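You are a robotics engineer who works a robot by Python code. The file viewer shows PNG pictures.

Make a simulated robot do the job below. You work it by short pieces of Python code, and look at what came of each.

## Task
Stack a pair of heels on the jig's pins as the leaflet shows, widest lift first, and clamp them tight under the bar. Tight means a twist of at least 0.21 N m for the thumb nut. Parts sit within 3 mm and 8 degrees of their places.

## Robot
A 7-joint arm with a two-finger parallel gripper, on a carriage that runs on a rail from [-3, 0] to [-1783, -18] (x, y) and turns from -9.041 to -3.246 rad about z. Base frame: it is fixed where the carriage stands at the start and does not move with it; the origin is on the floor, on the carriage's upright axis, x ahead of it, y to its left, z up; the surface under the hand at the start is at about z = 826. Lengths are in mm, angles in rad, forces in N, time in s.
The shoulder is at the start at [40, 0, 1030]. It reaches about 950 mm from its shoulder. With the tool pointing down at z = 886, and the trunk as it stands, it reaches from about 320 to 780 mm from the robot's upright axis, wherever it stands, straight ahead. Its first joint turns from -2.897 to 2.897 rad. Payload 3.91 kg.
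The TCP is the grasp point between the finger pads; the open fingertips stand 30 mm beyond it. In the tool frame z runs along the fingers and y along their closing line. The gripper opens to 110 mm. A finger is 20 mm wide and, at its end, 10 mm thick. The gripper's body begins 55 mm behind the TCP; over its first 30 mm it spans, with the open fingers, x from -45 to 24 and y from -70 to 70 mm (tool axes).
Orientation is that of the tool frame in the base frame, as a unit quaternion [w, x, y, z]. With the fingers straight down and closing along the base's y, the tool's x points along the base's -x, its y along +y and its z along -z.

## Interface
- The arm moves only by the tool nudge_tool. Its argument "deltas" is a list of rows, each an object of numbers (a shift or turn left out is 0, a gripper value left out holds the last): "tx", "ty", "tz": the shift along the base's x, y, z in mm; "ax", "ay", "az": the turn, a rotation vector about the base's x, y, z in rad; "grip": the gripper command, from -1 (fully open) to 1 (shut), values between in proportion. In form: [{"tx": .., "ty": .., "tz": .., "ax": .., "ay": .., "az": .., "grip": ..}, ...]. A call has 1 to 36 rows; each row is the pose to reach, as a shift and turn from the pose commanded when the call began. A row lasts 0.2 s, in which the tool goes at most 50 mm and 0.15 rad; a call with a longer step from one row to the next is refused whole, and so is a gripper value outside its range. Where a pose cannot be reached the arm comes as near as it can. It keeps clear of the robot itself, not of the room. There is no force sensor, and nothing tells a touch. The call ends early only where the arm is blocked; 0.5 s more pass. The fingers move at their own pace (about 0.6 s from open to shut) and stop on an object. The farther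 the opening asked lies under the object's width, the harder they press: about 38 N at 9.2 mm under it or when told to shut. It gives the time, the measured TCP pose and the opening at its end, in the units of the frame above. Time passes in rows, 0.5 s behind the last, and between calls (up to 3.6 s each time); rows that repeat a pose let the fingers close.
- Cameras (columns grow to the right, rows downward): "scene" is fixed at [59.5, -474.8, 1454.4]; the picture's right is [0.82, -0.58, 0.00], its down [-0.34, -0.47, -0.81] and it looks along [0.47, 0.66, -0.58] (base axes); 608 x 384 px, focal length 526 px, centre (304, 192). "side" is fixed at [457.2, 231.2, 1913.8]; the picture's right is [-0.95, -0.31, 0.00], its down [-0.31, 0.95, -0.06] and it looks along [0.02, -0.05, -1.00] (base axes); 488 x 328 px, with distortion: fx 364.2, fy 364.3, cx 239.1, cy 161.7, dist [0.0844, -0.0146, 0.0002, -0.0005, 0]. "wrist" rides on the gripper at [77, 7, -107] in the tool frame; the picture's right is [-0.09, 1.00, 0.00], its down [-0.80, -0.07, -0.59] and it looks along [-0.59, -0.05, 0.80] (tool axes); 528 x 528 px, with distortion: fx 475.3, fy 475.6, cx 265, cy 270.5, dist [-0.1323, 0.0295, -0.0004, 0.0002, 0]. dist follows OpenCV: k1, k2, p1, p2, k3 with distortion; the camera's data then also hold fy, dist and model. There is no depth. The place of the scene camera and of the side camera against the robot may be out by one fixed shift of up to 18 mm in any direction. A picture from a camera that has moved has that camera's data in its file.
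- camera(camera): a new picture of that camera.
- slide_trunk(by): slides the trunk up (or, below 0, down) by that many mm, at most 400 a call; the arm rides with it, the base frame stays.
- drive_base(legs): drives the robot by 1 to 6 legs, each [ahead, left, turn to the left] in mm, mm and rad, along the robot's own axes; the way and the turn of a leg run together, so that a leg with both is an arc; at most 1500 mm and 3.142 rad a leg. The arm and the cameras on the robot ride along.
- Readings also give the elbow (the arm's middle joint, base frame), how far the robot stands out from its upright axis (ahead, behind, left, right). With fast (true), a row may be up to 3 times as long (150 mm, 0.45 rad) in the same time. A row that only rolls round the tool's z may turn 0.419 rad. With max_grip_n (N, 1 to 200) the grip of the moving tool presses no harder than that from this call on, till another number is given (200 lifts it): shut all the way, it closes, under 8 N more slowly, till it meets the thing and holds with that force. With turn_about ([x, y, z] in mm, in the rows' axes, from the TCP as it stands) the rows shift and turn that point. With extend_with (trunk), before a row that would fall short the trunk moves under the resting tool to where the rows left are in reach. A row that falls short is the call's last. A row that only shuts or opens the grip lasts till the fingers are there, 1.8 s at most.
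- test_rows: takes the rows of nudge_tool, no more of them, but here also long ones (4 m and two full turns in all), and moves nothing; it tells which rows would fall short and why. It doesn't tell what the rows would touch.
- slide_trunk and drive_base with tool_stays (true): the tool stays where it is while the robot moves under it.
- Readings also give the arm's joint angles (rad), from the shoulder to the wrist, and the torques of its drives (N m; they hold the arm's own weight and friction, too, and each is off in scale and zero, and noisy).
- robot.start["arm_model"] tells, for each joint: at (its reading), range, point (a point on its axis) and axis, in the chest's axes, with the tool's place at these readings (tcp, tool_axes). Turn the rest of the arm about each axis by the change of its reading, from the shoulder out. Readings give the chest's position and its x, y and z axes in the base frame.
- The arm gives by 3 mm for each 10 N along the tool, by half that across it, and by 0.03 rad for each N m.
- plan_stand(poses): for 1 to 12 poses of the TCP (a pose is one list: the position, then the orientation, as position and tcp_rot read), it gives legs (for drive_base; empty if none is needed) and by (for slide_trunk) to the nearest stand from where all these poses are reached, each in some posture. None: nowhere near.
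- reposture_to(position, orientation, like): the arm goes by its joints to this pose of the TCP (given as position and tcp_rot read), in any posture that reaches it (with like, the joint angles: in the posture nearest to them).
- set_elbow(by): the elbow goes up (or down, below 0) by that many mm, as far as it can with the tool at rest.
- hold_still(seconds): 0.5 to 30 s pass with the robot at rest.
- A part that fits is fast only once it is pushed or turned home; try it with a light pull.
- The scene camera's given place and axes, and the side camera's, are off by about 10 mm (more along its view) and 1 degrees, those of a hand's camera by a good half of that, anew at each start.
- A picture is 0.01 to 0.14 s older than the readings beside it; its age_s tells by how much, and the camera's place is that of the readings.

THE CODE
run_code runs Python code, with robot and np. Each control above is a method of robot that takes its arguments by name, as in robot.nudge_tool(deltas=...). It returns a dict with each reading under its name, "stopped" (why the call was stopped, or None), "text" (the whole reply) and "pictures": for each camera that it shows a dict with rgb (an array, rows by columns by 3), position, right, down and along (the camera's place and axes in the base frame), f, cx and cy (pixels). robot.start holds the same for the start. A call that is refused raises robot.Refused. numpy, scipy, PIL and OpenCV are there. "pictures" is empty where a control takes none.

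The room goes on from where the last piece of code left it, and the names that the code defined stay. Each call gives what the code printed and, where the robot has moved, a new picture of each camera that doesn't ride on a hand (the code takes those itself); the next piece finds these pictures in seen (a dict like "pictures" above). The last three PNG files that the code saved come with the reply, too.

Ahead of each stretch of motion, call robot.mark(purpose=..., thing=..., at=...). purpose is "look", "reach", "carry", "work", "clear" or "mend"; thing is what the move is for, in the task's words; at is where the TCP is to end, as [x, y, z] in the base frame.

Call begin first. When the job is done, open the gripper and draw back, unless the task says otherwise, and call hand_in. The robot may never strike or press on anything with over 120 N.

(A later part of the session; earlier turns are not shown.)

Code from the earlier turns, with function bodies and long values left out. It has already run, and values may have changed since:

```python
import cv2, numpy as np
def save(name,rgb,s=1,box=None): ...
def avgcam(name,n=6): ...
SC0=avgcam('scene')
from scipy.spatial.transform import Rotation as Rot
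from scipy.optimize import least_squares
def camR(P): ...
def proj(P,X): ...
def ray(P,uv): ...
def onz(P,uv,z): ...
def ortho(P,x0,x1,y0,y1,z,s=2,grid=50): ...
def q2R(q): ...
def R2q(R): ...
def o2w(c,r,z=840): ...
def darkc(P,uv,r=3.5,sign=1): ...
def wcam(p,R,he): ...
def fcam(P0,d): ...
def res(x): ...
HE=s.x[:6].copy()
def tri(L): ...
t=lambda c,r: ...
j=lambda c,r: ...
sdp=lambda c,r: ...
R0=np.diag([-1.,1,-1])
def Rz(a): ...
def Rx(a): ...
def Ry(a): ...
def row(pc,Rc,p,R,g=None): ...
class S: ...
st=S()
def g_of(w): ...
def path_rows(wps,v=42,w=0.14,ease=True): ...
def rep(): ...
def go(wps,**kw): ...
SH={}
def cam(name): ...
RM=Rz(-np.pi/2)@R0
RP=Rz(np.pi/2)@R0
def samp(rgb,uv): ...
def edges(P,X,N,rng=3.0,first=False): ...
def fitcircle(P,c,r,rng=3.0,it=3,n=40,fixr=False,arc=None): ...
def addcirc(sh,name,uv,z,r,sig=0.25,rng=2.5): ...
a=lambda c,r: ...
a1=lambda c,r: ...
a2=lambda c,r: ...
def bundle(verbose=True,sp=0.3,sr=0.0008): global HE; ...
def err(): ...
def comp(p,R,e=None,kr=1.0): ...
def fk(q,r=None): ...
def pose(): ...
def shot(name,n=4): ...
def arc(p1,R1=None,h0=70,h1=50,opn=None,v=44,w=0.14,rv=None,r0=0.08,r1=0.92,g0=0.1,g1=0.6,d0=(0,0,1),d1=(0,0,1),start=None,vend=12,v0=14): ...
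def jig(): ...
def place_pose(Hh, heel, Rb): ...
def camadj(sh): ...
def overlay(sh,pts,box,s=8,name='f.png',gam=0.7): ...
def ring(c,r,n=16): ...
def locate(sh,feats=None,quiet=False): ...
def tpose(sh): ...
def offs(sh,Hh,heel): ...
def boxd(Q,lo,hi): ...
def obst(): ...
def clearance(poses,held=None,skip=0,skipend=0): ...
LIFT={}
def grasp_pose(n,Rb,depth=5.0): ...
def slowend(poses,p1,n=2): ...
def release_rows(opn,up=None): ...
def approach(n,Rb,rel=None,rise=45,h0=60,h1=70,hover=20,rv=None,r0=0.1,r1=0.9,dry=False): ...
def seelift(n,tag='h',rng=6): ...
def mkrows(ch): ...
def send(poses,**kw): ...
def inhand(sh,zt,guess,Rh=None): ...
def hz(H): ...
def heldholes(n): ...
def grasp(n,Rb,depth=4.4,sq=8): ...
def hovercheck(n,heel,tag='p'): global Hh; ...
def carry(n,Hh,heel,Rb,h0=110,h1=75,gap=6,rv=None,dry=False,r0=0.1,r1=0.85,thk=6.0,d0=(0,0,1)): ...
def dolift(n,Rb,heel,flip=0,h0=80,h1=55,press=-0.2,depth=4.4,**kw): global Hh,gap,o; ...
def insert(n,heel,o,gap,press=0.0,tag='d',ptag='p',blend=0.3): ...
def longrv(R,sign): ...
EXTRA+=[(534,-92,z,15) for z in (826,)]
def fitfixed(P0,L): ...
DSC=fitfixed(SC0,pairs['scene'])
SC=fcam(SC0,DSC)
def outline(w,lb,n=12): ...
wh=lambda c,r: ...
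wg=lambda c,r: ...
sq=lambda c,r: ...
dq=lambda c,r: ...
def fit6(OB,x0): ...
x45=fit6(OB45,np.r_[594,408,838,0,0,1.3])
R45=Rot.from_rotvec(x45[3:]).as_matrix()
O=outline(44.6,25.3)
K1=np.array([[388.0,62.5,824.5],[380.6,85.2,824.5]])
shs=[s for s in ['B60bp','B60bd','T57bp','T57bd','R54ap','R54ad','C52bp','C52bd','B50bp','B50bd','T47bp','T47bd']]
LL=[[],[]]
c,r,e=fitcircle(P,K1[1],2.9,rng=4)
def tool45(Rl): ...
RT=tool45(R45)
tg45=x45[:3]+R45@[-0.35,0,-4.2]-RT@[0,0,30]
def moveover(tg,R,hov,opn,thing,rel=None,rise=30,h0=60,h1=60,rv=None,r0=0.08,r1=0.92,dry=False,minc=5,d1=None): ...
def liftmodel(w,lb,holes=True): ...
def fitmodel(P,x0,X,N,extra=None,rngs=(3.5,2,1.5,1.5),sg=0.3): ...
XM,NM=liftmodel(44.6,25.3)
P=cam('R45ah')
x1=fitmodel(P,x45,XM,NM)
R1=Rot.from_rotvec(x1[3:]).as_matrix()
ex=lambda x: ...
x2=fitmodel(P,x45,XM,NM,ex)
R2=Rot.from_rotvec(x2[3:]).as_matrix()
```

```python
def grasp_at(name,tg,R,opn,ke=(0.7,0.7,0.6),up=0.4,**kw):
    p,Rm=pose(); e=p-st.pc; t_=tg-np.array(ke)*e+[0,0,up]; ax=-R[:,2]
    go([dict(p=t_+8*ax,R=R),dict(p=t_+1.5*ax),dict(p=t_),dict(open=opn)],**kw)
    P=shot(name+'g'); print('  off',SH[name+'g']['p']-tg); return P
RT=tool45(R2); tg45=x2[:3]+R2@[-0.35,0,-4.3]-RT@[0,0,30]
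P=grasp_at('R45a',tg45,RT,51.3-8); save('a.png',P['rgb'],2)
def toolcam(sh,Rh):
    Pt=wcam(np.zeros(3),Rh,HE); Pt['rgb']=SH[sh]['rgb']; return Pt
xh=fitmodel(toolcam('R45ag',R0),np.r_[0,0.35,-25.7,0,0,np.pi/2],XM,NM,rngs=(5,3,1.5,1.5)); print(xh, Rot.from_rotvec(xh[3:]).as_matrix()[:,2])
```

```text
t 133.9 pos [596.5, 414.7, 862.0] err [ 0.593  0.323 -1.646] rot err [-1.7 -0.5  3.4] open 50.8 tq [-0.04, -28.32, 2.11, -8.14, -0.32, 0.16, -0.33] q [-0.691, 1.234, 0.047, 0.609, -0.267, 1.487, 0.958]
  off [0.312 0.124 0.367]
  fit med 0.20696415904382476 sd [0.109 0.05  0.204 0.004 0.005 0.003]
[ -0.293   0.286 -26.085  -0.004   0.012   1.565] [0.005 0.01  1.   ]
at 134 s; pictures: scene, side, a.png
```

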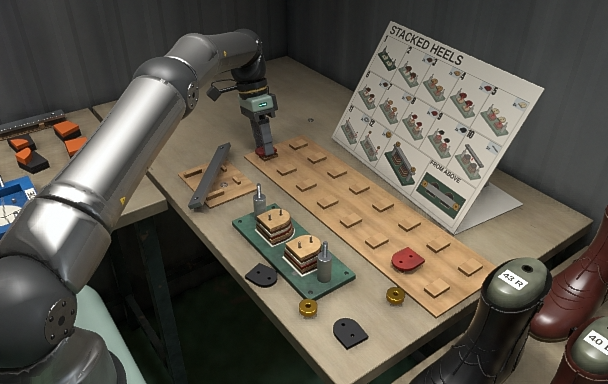

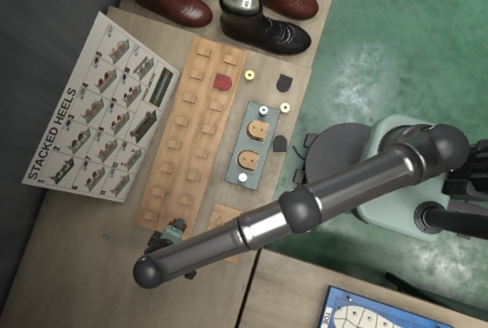

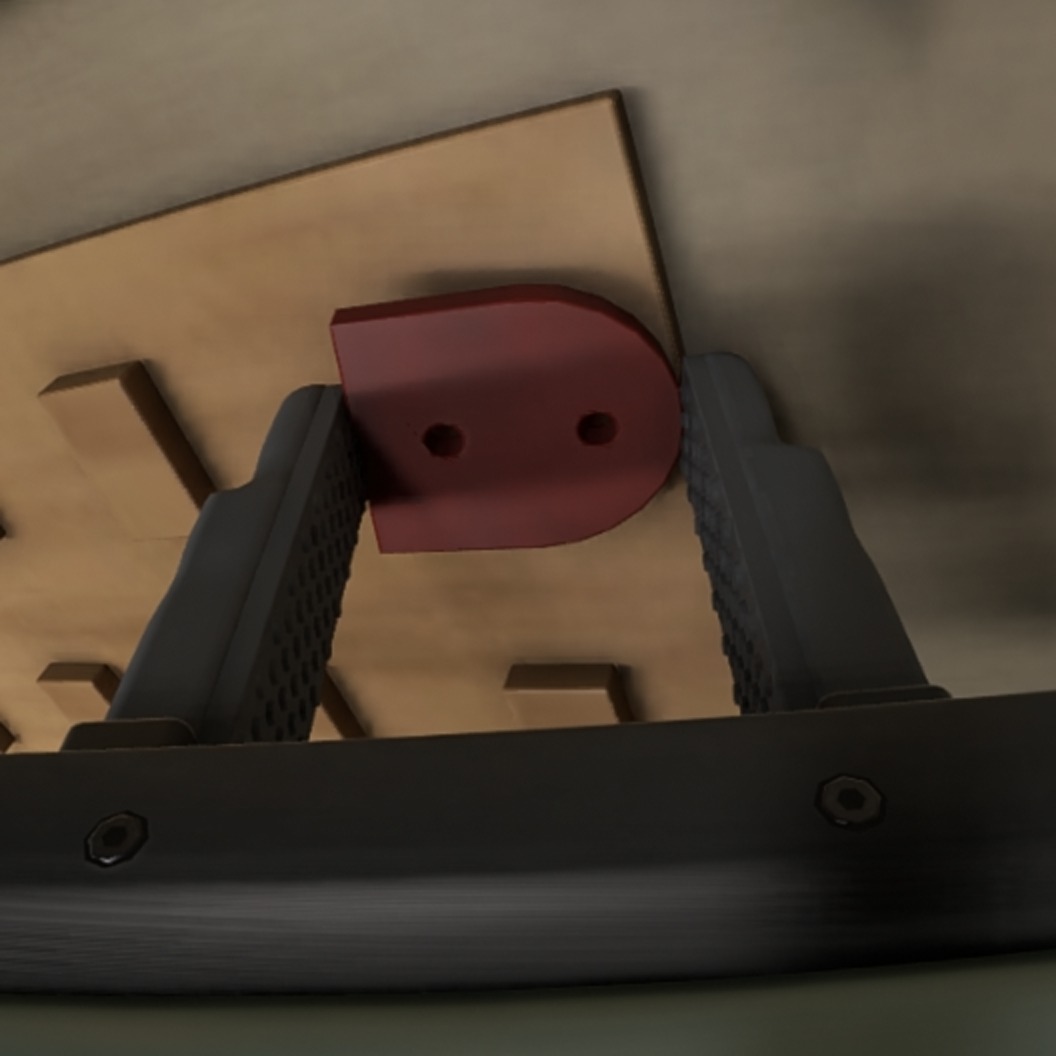

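```python
st.Rh=R0.copy(); Hh=inhand('R45ag',26.05,[(0.3,12.3,26),(0.3,-11.7,26)]); print(Hh,np.linalg.norm(Hh[0]-Hh[1]))
carry('R45a',Hh,'L',RM,h0=90,h1=105,d0=(-0.15,-0.1,0.98),r0=0.06,r1=0.7)
P,o,gap,k=hovercheck('R45a','L'); save('a.png',P['rgb'],1.6)
xh=fitmodel(toolcam('R45ap',R0),xh,XM,NM); print(xh, Rot.from_rotvec(xh[3:]).as_matrix()[:,2])
```

```text
POOR hole fit 3.128526644691358 0.0955824365335022
[[  0.42   12.275  26.05 ]
 [  0.526 -11.74   26.05 ]] 24.015281927884967
clear [152.5, 157.9, 152.9, 137.5, 117.9, 99.8, 81.3, 64.0, 48.6, 37.0, 32.0, 22.6, 17.4, 12.9, 8.9, 4.9]
every row is in reach
t 137.6 pos [461.4, 150.1, 917.2] err [ 1.577 -0.599  0.085] rot err [-4.2 -1.4  3.3] open 50.8 tq [-0.6, -16.73, 1.03, -6.39, -0.08, -0.12, -0.29] q [-0.473, 0.394, -0.154, 2.028, 0.082, 0.724, 1.824]
   studL [0.613 0.245 0.   ] 3.0 0.012 True
   postL [0.617 0.267 0.   ] 11.33 0.044 True
  slip [-0.017  0.076 -0.111  0.071] adj [-0.593 -0.233  0.072] err [ 0.853 -0.841  0.077]
  offs [ 0.903 -0.593  0.883 -0.81 ] gap 6.576378124139524 nfeat 2
  fit med 0.17507431801992737 sd [0.101 0.04  0.181 0.005 0.005 0.003]
[ -0.453   0.395 -25.824   0.004   0.015   1.566] [0.012 0.007 1.   ]
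at 138 s; pictures: scene, side, a.png
```

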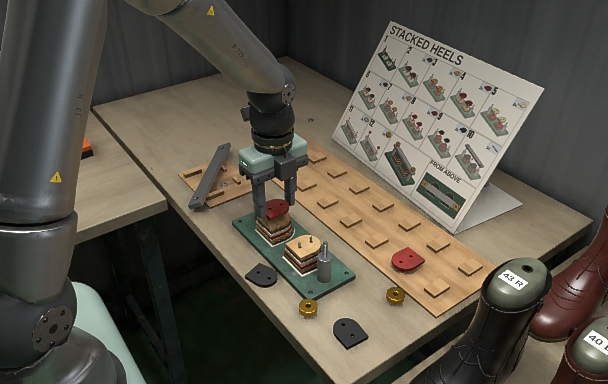

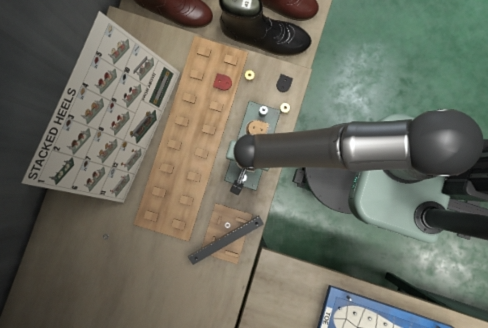

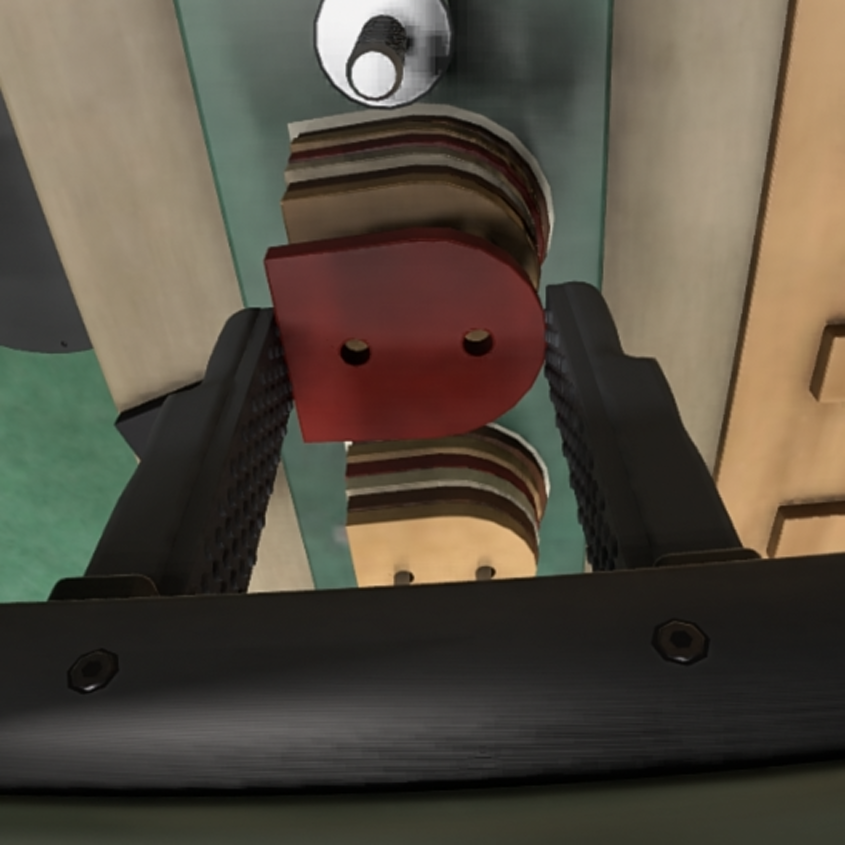

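```python
P=insert('R45a','L',o,gap); save('a.png',P['rgb'],1.6)
```

```text
t 138.7 pos [459.2, 150.8, 898.5] err [ 0.074 -0.393  0.343] rot err [-4.2 -4.3  1.1] open 50.8 tq [-0.85, -16.44, 1.62, -5.55, 0.06, 0.07, -0.28] q [-0.475, 0.428, -0.152, 2.042, 0.093, 0.675, 1.829]
  final offs [-0.492  0.251 -0.514  0.291] above seat -0.17159090919233222 nfeat 2 err [ 0.103 -0.373 -0.08 ]
at 139 s; pictures: scene, side, a.png
```

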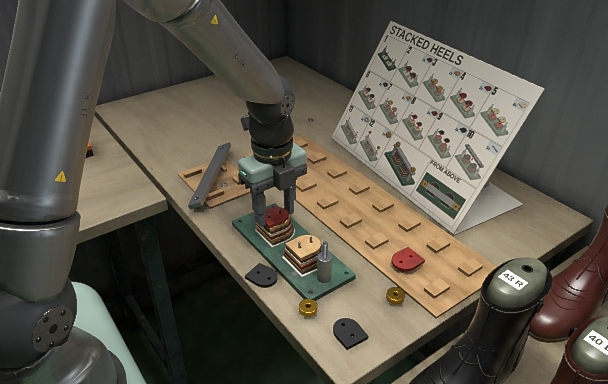

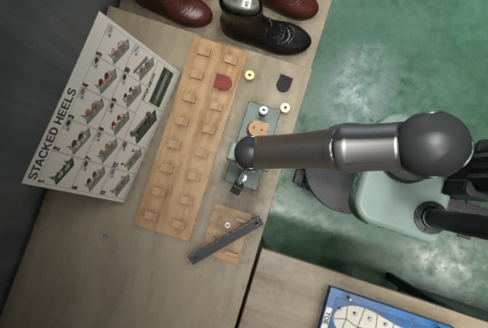

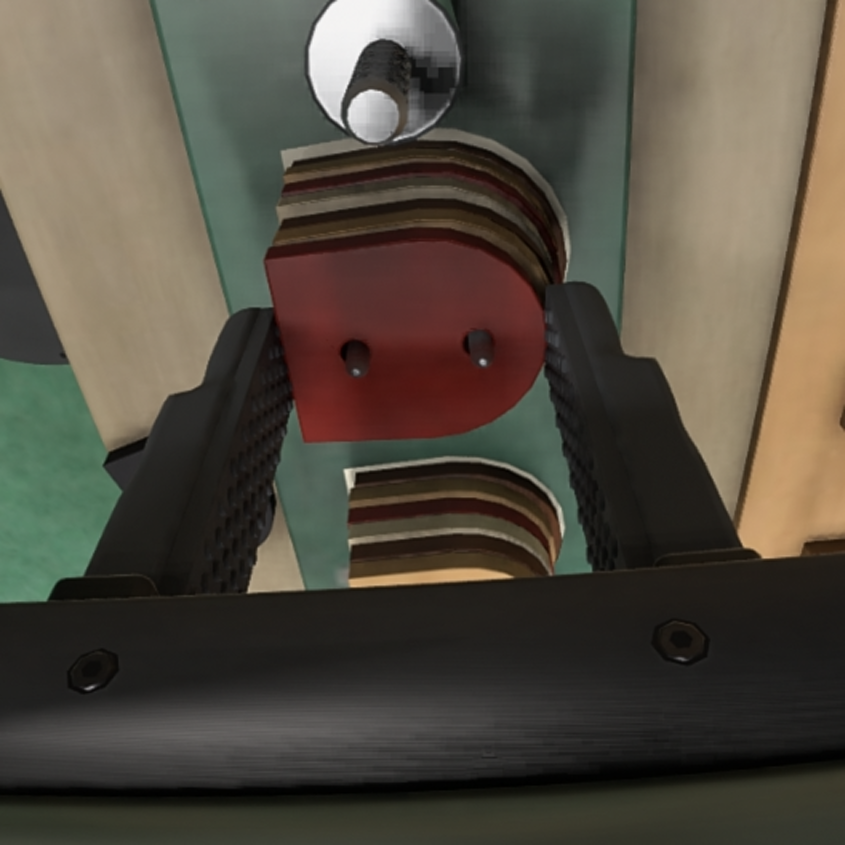

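```python
approach('R45b',RM,rel=(62,'narrow red lift'),h0=40,h1=70,rise=25)
P=seelift('R45b'); save('a.png',P['rgb'],1.2)
```

```text
clear [8.7, 15.7, 23.5, 37.8, 38.4, 38.9, 40.8, 54.9, 50.9, 39.0, 35.5]
t 141.5 pos [599.2, -47.4, 882.4] err [-1.13  -0.936 -1.1  ] rot err [ 1.4  4.2 -3.7] open 61.5 tq [-0.19, -21.29, 0.57, -7.0, -0.06, -0.18, -0.31] q [-0.056, 0.695, -0.199, 1.618, 0.169, 0.85, 1.354]
  hole [-0.223  0.255  0.   ] 2.97 0.025
  hole [-0.211  0.268  0.   ] 2.97 0.027
  spacing 24.01411253062276 err [-0.98  -0.323 -0.727]
at 142 s; pictures: scene, side, a.png
```

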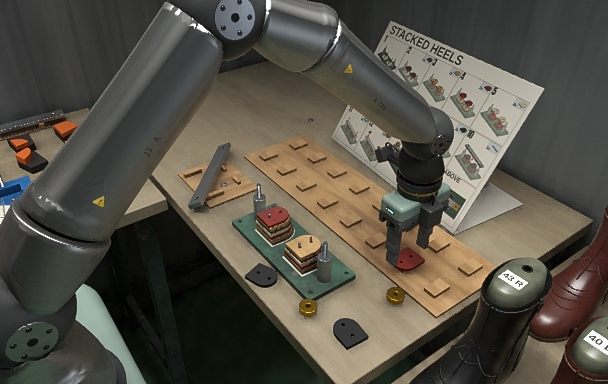

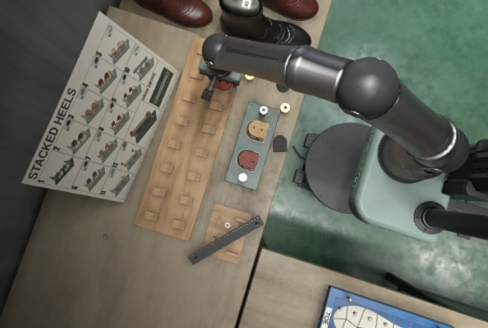

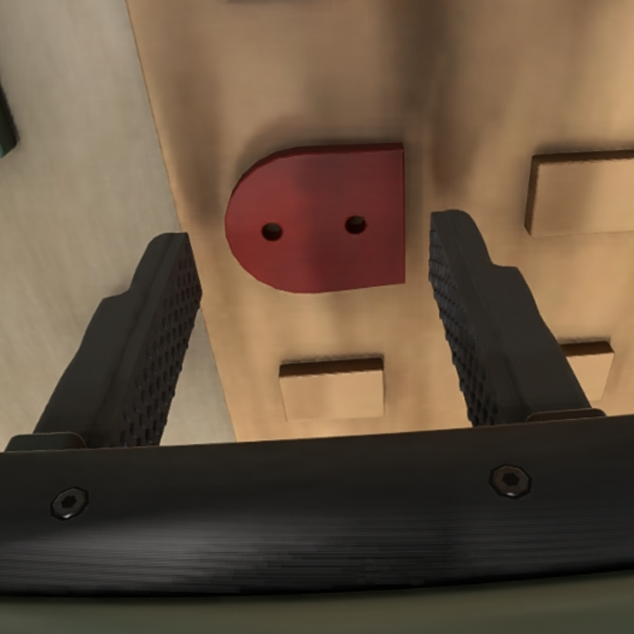

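```python
dolift('R45b',RM,'R',flip=1,h0=95,h1=65,press=0)
```

```text
t 143.0 pos [601.0, -47.0, 863.4] err [ 0.202 -1.024 -1.536] rot err [ 1.4  4.3 -4.3] open 50.8 tq [0.03, -21.67, 0.56, -7.1, -0.08, -0.09, -0.32] q [-0.054, 0.726, -0.194, 1.623, 0.176, 0.813, 1.351]
  off [ 0.529 -0.424 -1.075]
  zt pose 24.53 spacing 24.93 holes [ -0.445 -12.445  24.768  -0.355  11.555  24.768]
clear [32.5, 40.3, 45.0, 49.0, 53.6, 58.7, 63.8, 69.0, 70.6, 66.8, 60.4, 53.3, 46.1, 39.2, 33.2, 28.4, 24.9, 22.5, 20.9, 19.7, 18.7, 17.9, 17.5, 12.9, 8.9, 4.9]
every row is in reach
t 148.7 pos [460.7, 59.2, 915.0] err [ 0.22   0.476 -0.833] rot err [-2.8 -2.8  0.2] open 50.8 tq [-0.51, -15.19, 3.41, -6.31, -0.2, -0.19, -0.3] q [0.309, 0.396, 0.525, 2.101, -0.304, 0.714, -1.162]
   studR [0.264 0.28  0.   ] 3.37 0.017 False
   postR [-0.223  0.015  0.   ] 11.35 0.038 True
  slip [ 0.057  0.068 -0.005  0.047] adj [ 0.204 -0.016  0.012] err [ 0.026  0.052 -1.341]
  offs [-0.09   0.254 -0.067  0.257] gap 5.158592095492736 nfeat 1
t 149.7 pos [460.6, 58.3, 897.3] err [ 0.093 -0.229 -0.001] rot err [-2.8 -2.8 -1.4] open 50.8 tq [-0.81, -14.66, 3.26, -5.54, -0.24, -0.16, -0.25] q [0.291, 0.429, 0.504, 2.112, -0.332, 0.672, -1.14]
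  final offs [ 0.033 -0.427  0.056 -0.405] above seat 0.1680096664707662 nfeat 1 err [ 0.093 -0.419 -0.165]
at 150 s; pictures: scene, side, a.png
```

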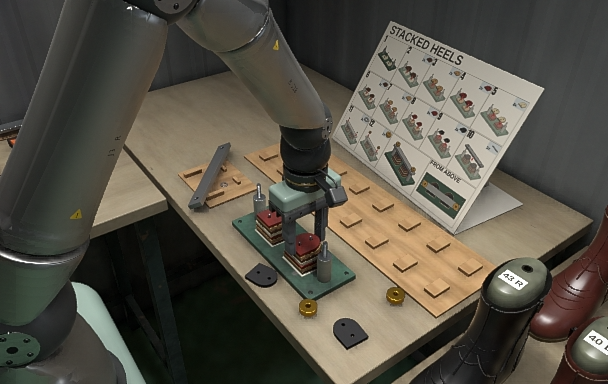

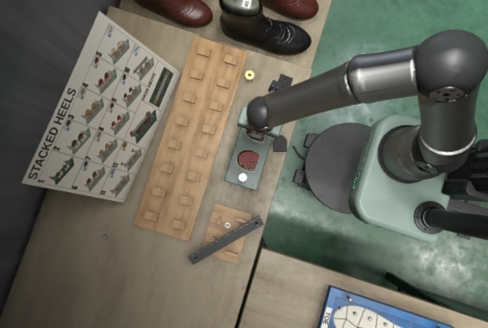

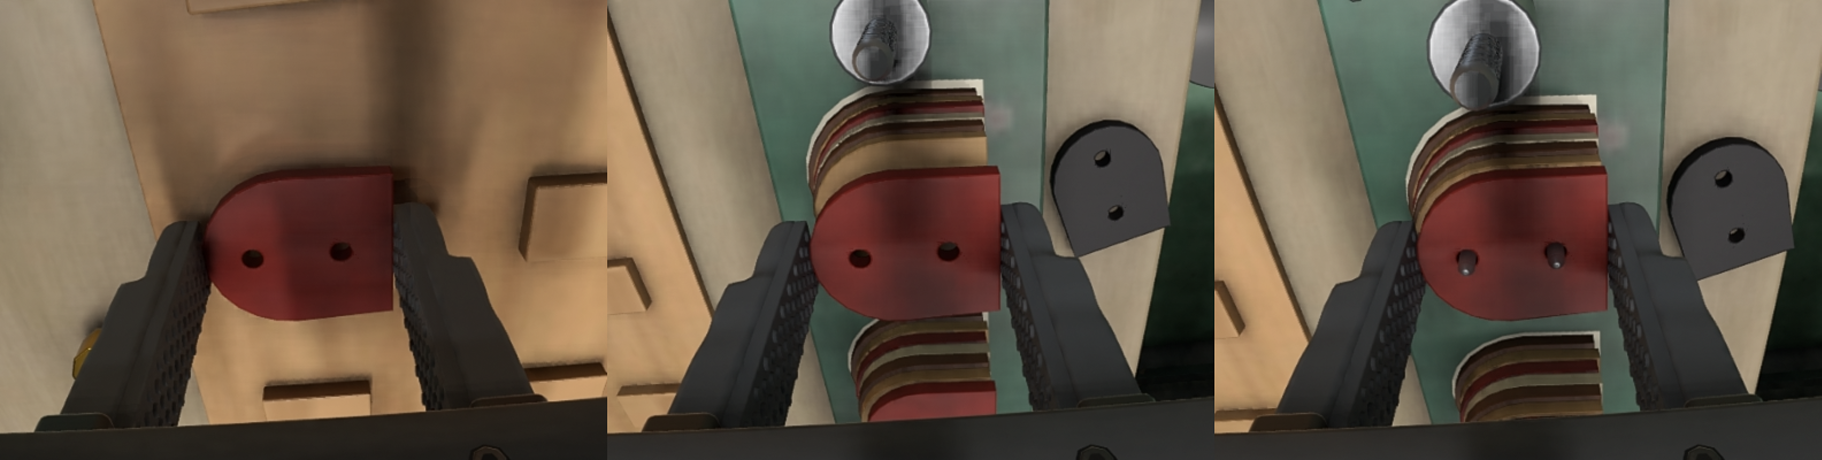

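```python
XK,NK=liftmodel(42.2,23.9); OK_=outline(42.2,23.9)
for s_ in ('T47bd','R45bd','C52bd'):
    P=camadj(s_); xk=fitmodel(P,np.r_[385,73,825.8,0,0,np.arctan2(-.949,.315)],XK,NK,extra=lambda x:Rot.from_rotvec(x[3:]).as_matrix()[:2,2]/0.002); print(xk)
Rk=Rot.from_rotvec(xk[3:]).as_matrix()
overlay('C52bd',[xk[:3]+Rk@(q-[0,0,dz]) for q in OK_[3:12] for dz in (0,6,8)]+[np.array([411.5,y,830.4]) for y in (30,40,50,60)],(380,100,528,260),s=8)
```

```text
fit med 0.13889515138069283 sd [0.123 0.129 0.262 0.002 0.002 0.003]
[384.904  73.003 825.413  -0.     -0.     -1.248]
  fit med 0.1269358881182387 sd [0.167 0.186 0.388 0.004 0.004 0.003]
[385.459  72.338 826.712  -0.012  -0.01   -1.246]
  fit med 0.11223936477792161 sd [0.12  0.132 0.248 0.002 0.002 0.002]
[384.773  73.043 825.749   0.001   0.     -1.245]
at 150 s; pictures: f.png
```

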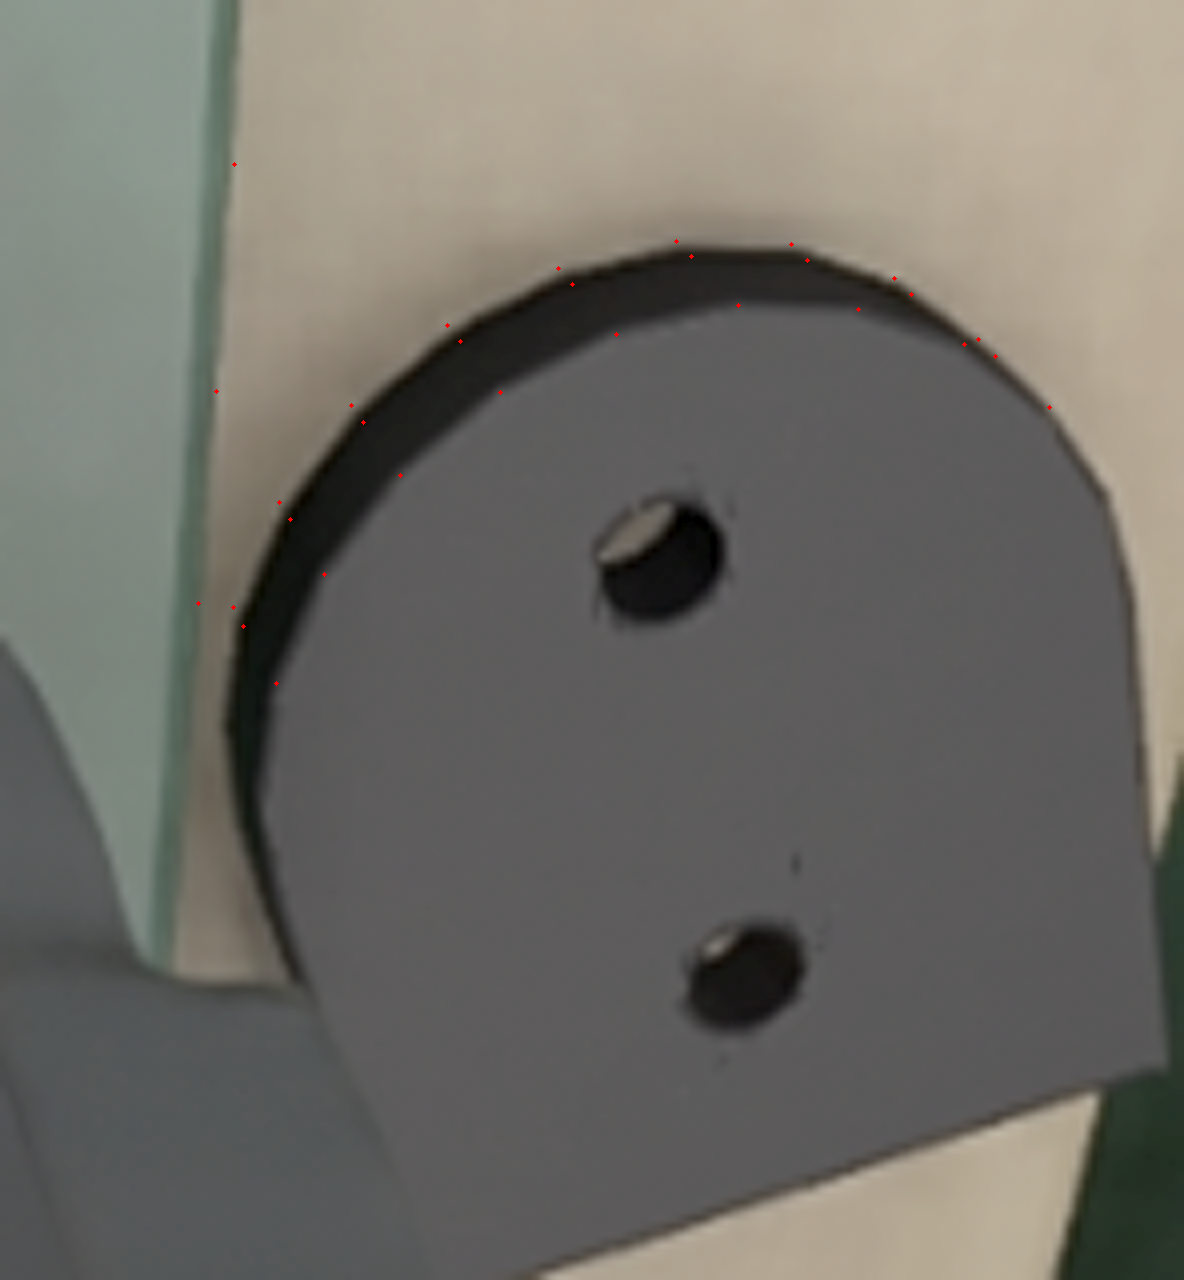

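```python
ZK=825.6
u=np.array([np.cos(-1.246),np.sin(-1.246),0]); LIFT['K42a']=np.array([[384.85,73.0,ZK]])+np.array([12*u,-12*u])
RK=Rz(0.32)@R0
tg,R=grasp_pose('K42a',RK,5.0); tg=tg+R@[1.5,0,0]; print(tg)
EX0=list(EXTRA)
STK=[(459.5+0*h,y,z,24) for y in (58.8,150.9) for z in (840,850) for h in (0,)]+[(x,y,z,1) for x in (435,) for y in (35,45,58,70,82,127,140,151,162,174) for z in (835,845,855,865,872)]
EXTRA=EX0+STK[4:]
moveover(tg,R,22,59,'black top lift',rel=(62,),rise=25,h0=30,h1=75,dry=True)
```

```text
[383.093  73.516 850.6  ]
clear [-2.5, 4.7, 22.0, 28.6, 30.8, 28.2, 23.6, 21.6, 16.0, 15.5, 20.3, 22.0, 23.0]
every row is in reach
at 150 s; pictures: scene, side
```

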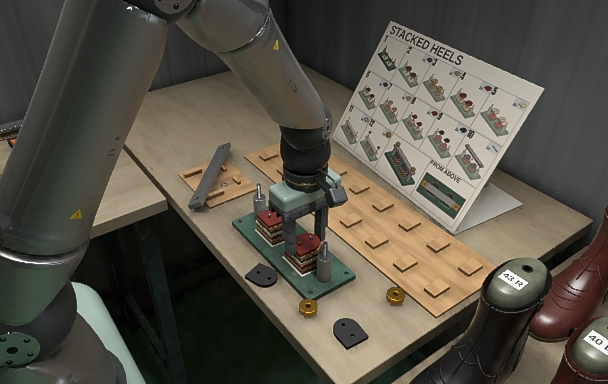

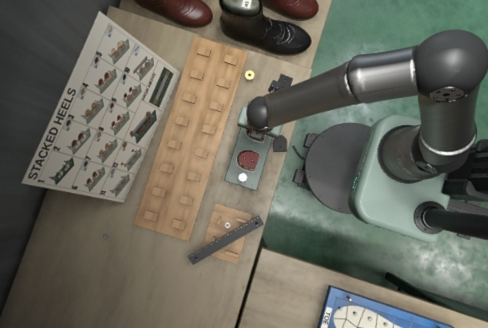

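```python
moveover(tg,R,22,59,'black top lift',rel=(62,),rise=25,h0=30,h1=75,minc=-3)
EXTRA=EX0
P=seelift('K42a'); save('a.png',P['rgb'],1.8)
flat=lambda x:Rot.from_rotvec(x[3:]).as_matrix()[:2,2]/0.002
xk=fitmodel(P,np.r_[LIFT['K42a'].mean(0),0,0,-1.246],XK,NK,extra=flat); print(xk)
```

```text
clear [-2.5, 4.7, 22.0, 28.6, 30.8, 28.2, 23.6, 21.6, 16.0, 15.5, 20.3, 22.0, 23.0]
every row is in reach
t 153.0 pos [383.5, 73.7, 872.0] err [ 0.407  0.184 -0.6  ] rot err [ 2.3 -1.6  0.6] open 59.3 tq [-0.4, -13.04, 2.48, -5.4, -0.07, -0.08, -0.25] q [0.052, 0.323, 0.288, 2.356, -0.194, 0.48, 0.07]
  hole [ 0.268 -0.061  0.   ] 3.38 0.109
Traceback (most recent call last):
  File "code63", line 4, in <module>
    P=seelift('K42a'); save('a.png',P['rgb'],1.8)
  File "code23", line 58, in seelift
    assert abs(r-2.9)<0.3 and e<0.1
           ^^^^^^^^^^^^^^^^^^^^^^^^
AssertionError
at 153 s; pictures: scene, side
```

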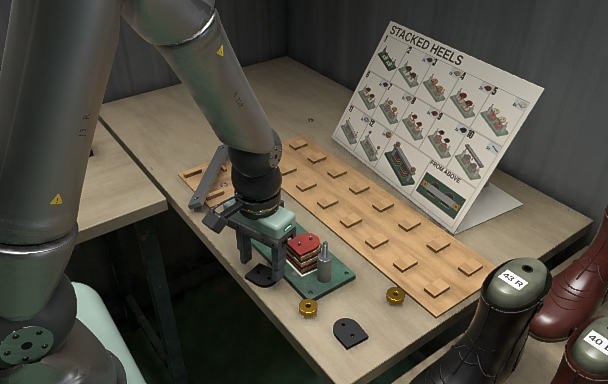

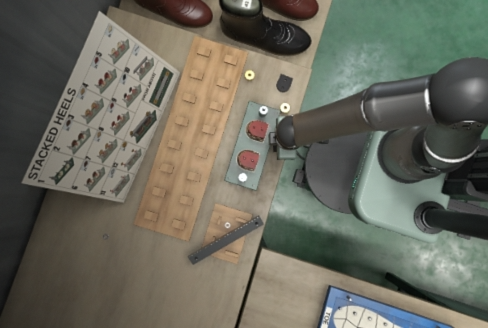

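```python
P=shot('K42ah',8)
flat=lambda x:Rot.from_rotvec(x[3:]).as_matrix()[:2,2]/0.002
xk=fitmodel(P,np.r_[LIFT['K42a'].mean(0),0,0,-1.246],XK,NK,extra=flat); print(xk,SH['K42ah']['p']-st.pc)
overlay('K42ah',list(xk[:3]+XK@Rot.from_rotvec(xk[3:]).as_matrix().T),(100,60,430,370),s=4)
```

```text
fit med 0.15486245937213575 sd [0.09  0.043 0.181 0.003 0.004 0.003]
[384.923  72.736 826.714  -0.021   0.029  -1.24 ] [-0.031 -0.024 -1.258]
at 153 s; pictures: f.png
```

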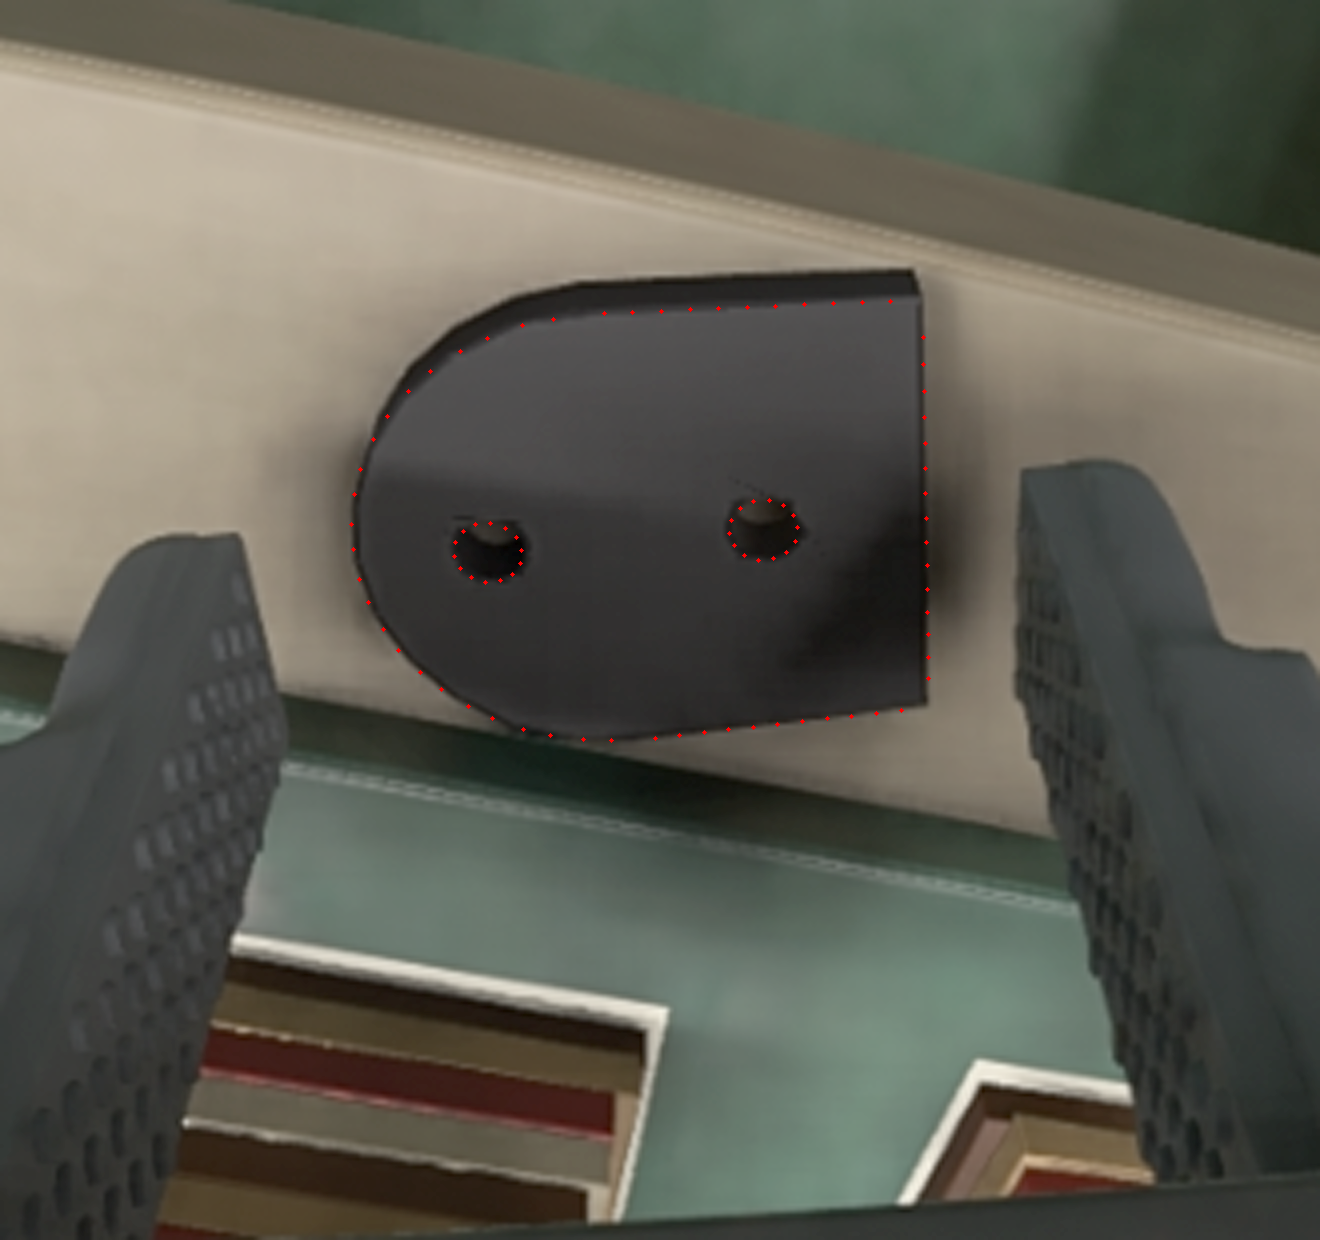

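```python
def fitflat(P,x0,X,N,z=None,rngs=(4,2,1.5,1.5),sg=0.3,quiet=False):
    x=np.array(x0,float)  # x,y,z,yaw
    if z is not None: x[2]=z
    fr=[0,1,3] if z is not None else [0,1,2,3]
    for rg in rngs:
        Rl=Rz(x[3]); Xw=x[:3]+X@Rl.T; Nw=N@Rl.T
        uv,wt=edges(P,Xw,Nw,rg); u0=proj(P,Xw); tt=proj(P,Xw+0.05*np.cross(Nw,[0,0,1.]))-u0; nn=np.stack([tt[:,1],-tt[:,0]],-1); nn/=np.linalg.norm(nn,axis=1,keepdims=True)
        wt=np.sqrt(np.minimum(wt/(np.percentile(wt,50)+1e-6),1))
        def f(y):
            xx=x.copy(); xx[fr]=y; return ((proj(P,xx[:3]+X@Rz(xx[3]).T)-uv)*nn).sum(1)*wt/sg
        s=least_squares(f,x[fr],loss='cauchy',x_scale='jac'); x[fr]=s.x
    if not quiet: print('  flat fit',x,'med %.2f'%(np.median(np.abs(s.fun))*sg))
    return x
def holes_of(x,d=12): u=np.array([np.cos(x[3]),np.sin(x[3]),0]); return np.array([x[:3]+d*u,x[:3]-d*u])
xk=fitflat(P,[384.9,73,825.8,-1.244],XK,NK); xk=fitflat(P,xk,XK,NK,z=825.8)
LIFT['K42a']=holes_of(xk)
tg,R=grasp_pose('K42a',RK,5.0); tg=tg+R@[1.2,0,0]
P=grasp_at('K42a',tg,R,49.9-8); st.Rh=R0.copy(); save('a.png',P['rgb'],1.6)
def heldK(n,sh,zt=None):
    s=SH[n+'g']; g=((LIFT[n]-s['p'])@s['R'])@R0.T; d=g[0]-g[1]; x0=np.r_[g.mean(0),np.arctan2(d[1],d[0])]; x0[1]=np.sign(d[1])*1.05
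    xa=fitflat(toolcam(sh,R0),x0,XK,NK); print('  z from pose',x0[2])
    xb=fitflat(toolcam(sh,R0),xa,XK,NK,z=-zt if zt else 0.5*x0[2]+0.5*(xa[2]-0.5)); return holes_of(xb)@R0
Hh=heldK('K42a','K42ag'); print(Hh)
```

```text
flat fit [384.792  72.748 826.341  -1.247] med 0.11
  flat fit [385.227  72.966 825.8    -1.242] med 0.32
t 154.5 pos [383.5, 73.1, 851.8] err [-0.275 -0.49  -0.155] rot err [ 2.3 -1.6 -3.1] open 49.4 tq [-0.14, -14.45, 2.5, -4.43, -0.04, 0.02, -0.29] q [0.026, 0.377, 0.26, 2.361, -0.229, 0.422, 0.099]
  off [-0.361 -0.44   0.392]
  flat fit [  2.511  -1.272 -25.692  -1.556] med 0.19
  z from pose -25.394102131728268
  flat fit [  2.558  -1.268 -25.793  -1.556] med 0.16
[[ -2.738 -13.266  25.793]
 [ -2.379  10.731  25.793]]
at 155 s; pictures: scene, side, a.png
```

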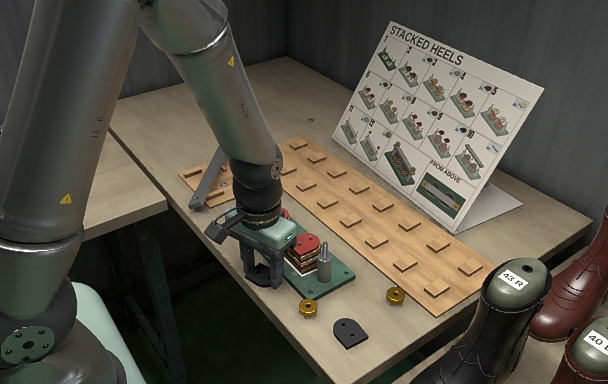

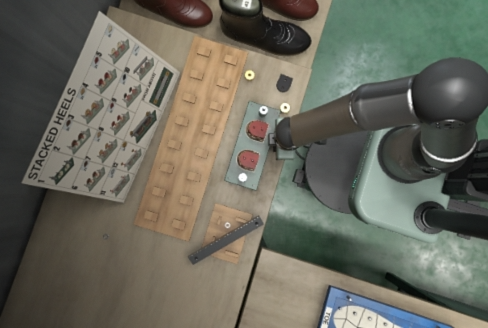

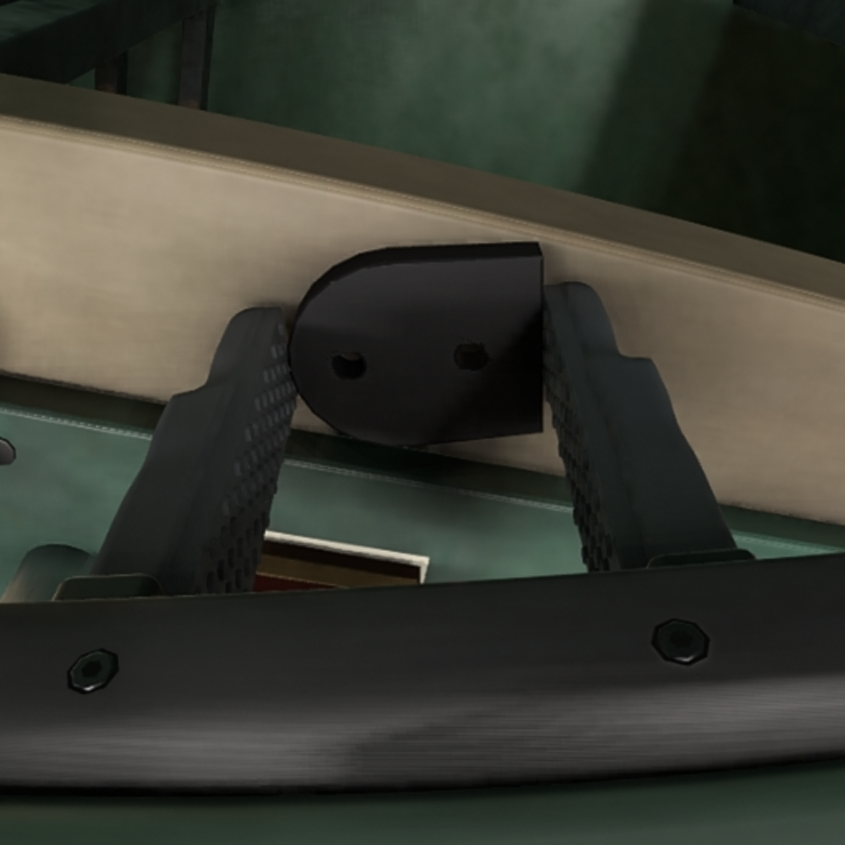

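```python
EXTRA=EX0+STK[4:]
def hoverK(n,heel):
    global Hh
    P=shot(n+'p',8); p,R,k=locate(n+'p'); g=Hh@R0.T; d=g[0]-g[1]
    xa=fitflat(toolcam(n+'p',R0),np.r_[g.mean(0),np.arctan2(d[1],d[0])],XK,NK); xb=fitflat(toolcam(n+'p',R0),xa,XK,NK,z=0.5*(g[0,2]+xa[2]-0.3))
    H2=holes_of(xb)@R0; print('  slip',(H2-Hh).ravel(),'err',p-st.pc); Hh=H2; print('  holes alone',inhand(n+'p',hz(Hh),Hh).ravel())
    o,gap=offs(n+'p',Hh,heel); print('  offs',o.ravel(),'gap',gap,'nfeat',k); return P,o,gap,k
carry('K42a',Hh,'R',RP,h0=115,h1=45,thk=7,gap=5,r0=0.15)
P,o,gap,k=hoverK('K42a','R'); save('a.png',P['rgb'],1.8)
```

```text
clear [17.1, 13.9, 9.8, 8.0, 13.1, 22.2, 29.1, 29.7, 26.2, 23.4, 12.9, 8.9, 4.9]
every row is in reach
t 157.5 pos [461.5, 56.6, 915.1] err [ 1.859  0.025 -1.758] rot err [-1.4  1.4  0.1] open 49.4 tq [0.15, -15.06, 3.32, -6.23, -0.18, -0.09, -0.26] q [0.332, 0.398, 0.543, 2.1, -0.309, 0.723, -1.152]
   studR [ 0.499 -0.03   0.   ] 3.35 0.052 False
   postR [ 0.461 -0.509  0.   ] 11.35 0.04 True
  flat fit [  2.244  -0.974 -25.611  -1.572] med 0.33
  flat fit [  2.361  -0.958 -25.852  -1.572] med 0.34
  slip [ 0.397  0.308  0.059 -0.002  0.311  0.059] err [ 0.357 -0.544 -1.262]
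POOR hole fit 3.1545552269596038 0.08412255599129309
  holes alone [ -2.241 -13.139  25.852  -2.377  10.795  25.852]
  offs [-0.104 -0.678 -0.103 -0.334] gap 5.171530326304037 nfeat 1
at 158 s; pictures: scene, side, a.png
```

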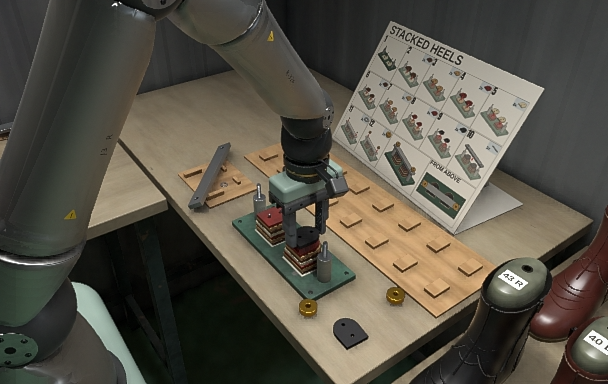

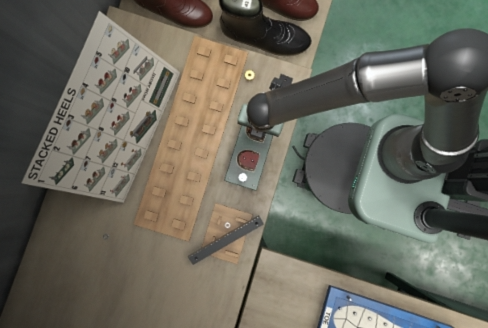

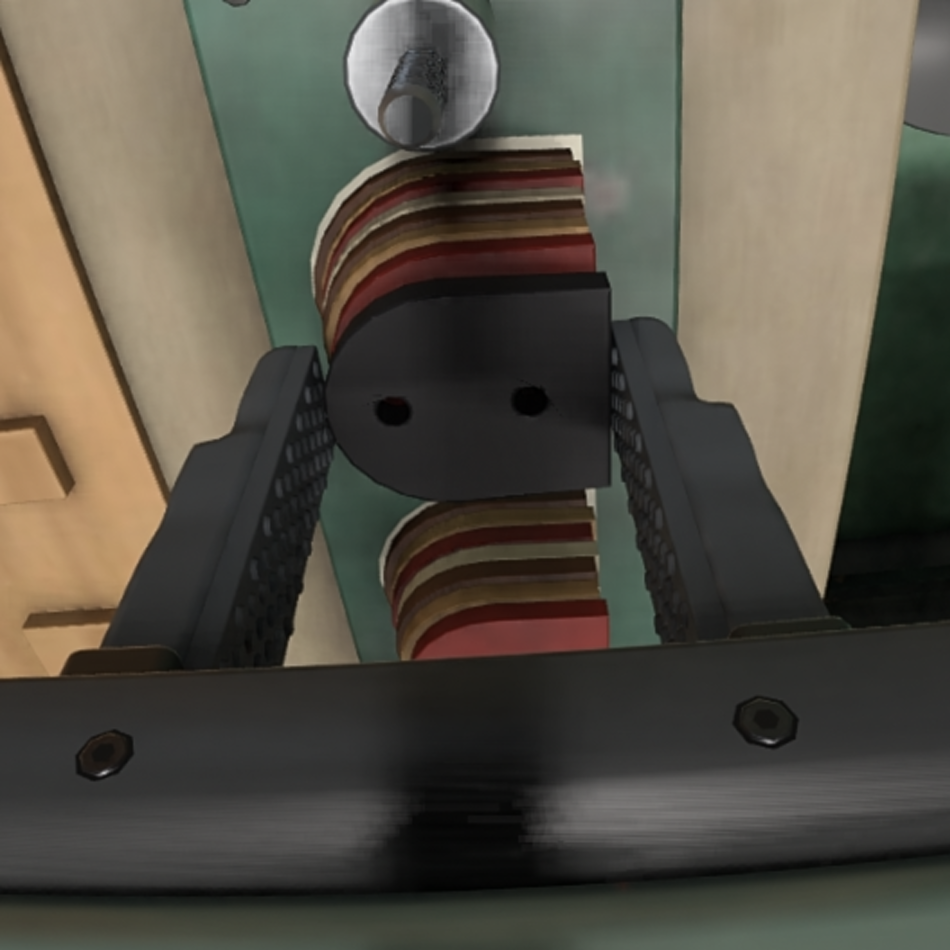

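```python
EXTRA=EX0
P=insert('K42a','R',o,gap,press=-0.7); save('a.png',P['rgb'],4,(130,60,400,330))
```

```text
t 158.6 pos [461.4, 57.2, 905.5] err [1.609 0.237 0.432] rot err [-2.8 -0.   1.3] open 49.4 tq [0.44, -15.14, 4.25, -6.06, -0.01, 0.06, -0.33] q [0.318, 0.419, 0.534, 2.107, -0.332, 0.696, -1.145]
  final offs [-0.083  0.626 -0.081  0.576] above seat 1.028577744148265 nfeat 1 err [0.213 0.161 0.018]
at 159 s; pictures: scene, side, a.png
```

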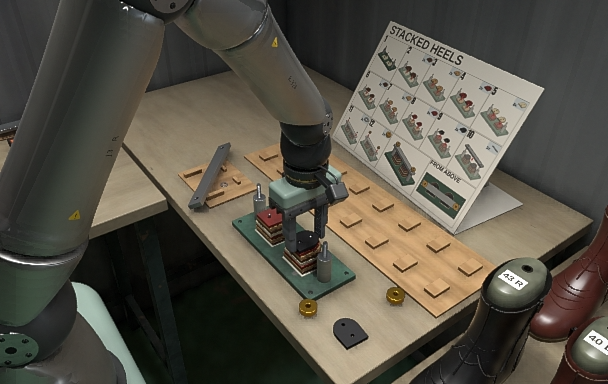

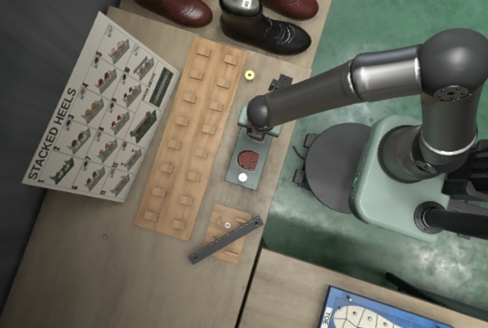

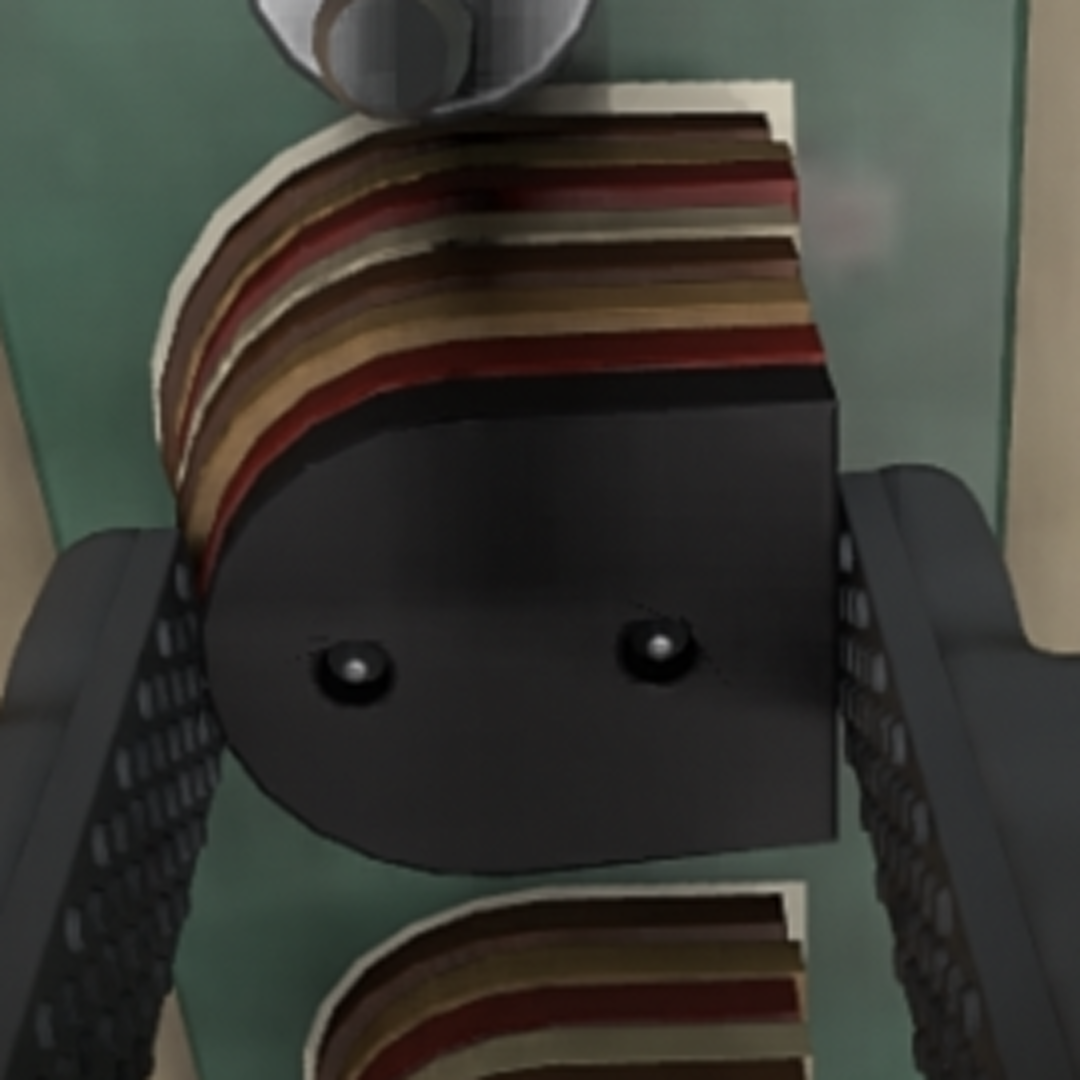

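```python
h=[onz(SC,darkc(SC0,t(693,858),2.5),825.6),onz(SC,np.array(t(730,902)),825.6)]; print(h,np.linalg.norm(h[0]-h[1]))
SCn=fcam(avgcam('scene'),DSC)
xk2=fitflat(SCn,np.r_[(h[0]+h[1])/2,np.pi/2-0.05],XK,NK,z=825.6,rngs=(1.5,1,1)); LIFT['K42b']=holes_of(xk2)
NUT2=onz(SC,np.array(t(553,782)),835); print(NUT2)
EXTRA=EX0+[(NUT2[0],NUT2[1],826,15)]+[(x,-175,z,5) for x in range(400,560,20) for z in (820,840,860)]
tg,R=grasp_pose('K42b',R0,5.0); print(tg)
moveover(tg,R,22,60,'black top lift',rel=(61,),rise=25,h0=60,h1=100)
P=shot('K42bh',8); xk2=fitflat(P,xk2,XK,NK,z=825.8,rngs=(7,3,1.5,1.5)); fitflat(P,xk2,XK,NK); print(SH['K42bh']['p']-st.pc)
overlay('K42bh',list(xk2[:3]+XK@Rz(xk2[3]).T),(0,0,528,380),s=2.5)
```

```text
[array([428.779, -87.633, 825.6  ]), array([ 427.067, -111.867,  825.6  ])] 24.2948522455686
scene diff 0.8009611430921053
  flat fit [427.848 -99.66  825.6     1.507] med 0.06
[402.38  -32.148 835.   ]
[ 427.781 -100.708  850.6  ]
clear [7.9, 15.4, 30.2, 30.0, 27.9, 29.6, 33.0, 38.8, 38.6, 40.3, 42.4, 44.1, 40.5, 30.4, 19.2, 17.2]
every row is in reach
t 162.3 pos [428.0, -101.9, 871.5] err [ 0.219 -1.192 -1.1  ] rot err [ 2.  -0.1 -4.1] open 60.0 tq [-0.5, -15.83, 1.78, -5.28, -0.15, -0.12, -0.3] q [0.387, 0.401, 0.15, 2.197, -0.11, 0.55, -0.087]
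  flat fit [ 427.938 -100.02   825.8      1.507] med 0.21
  flat fit [427.299 -99.809 826.733   1.509] med 0.14
[ 0.305 -1.118 -0.682]
at 162 s; pictures: scene, side, f.png
```

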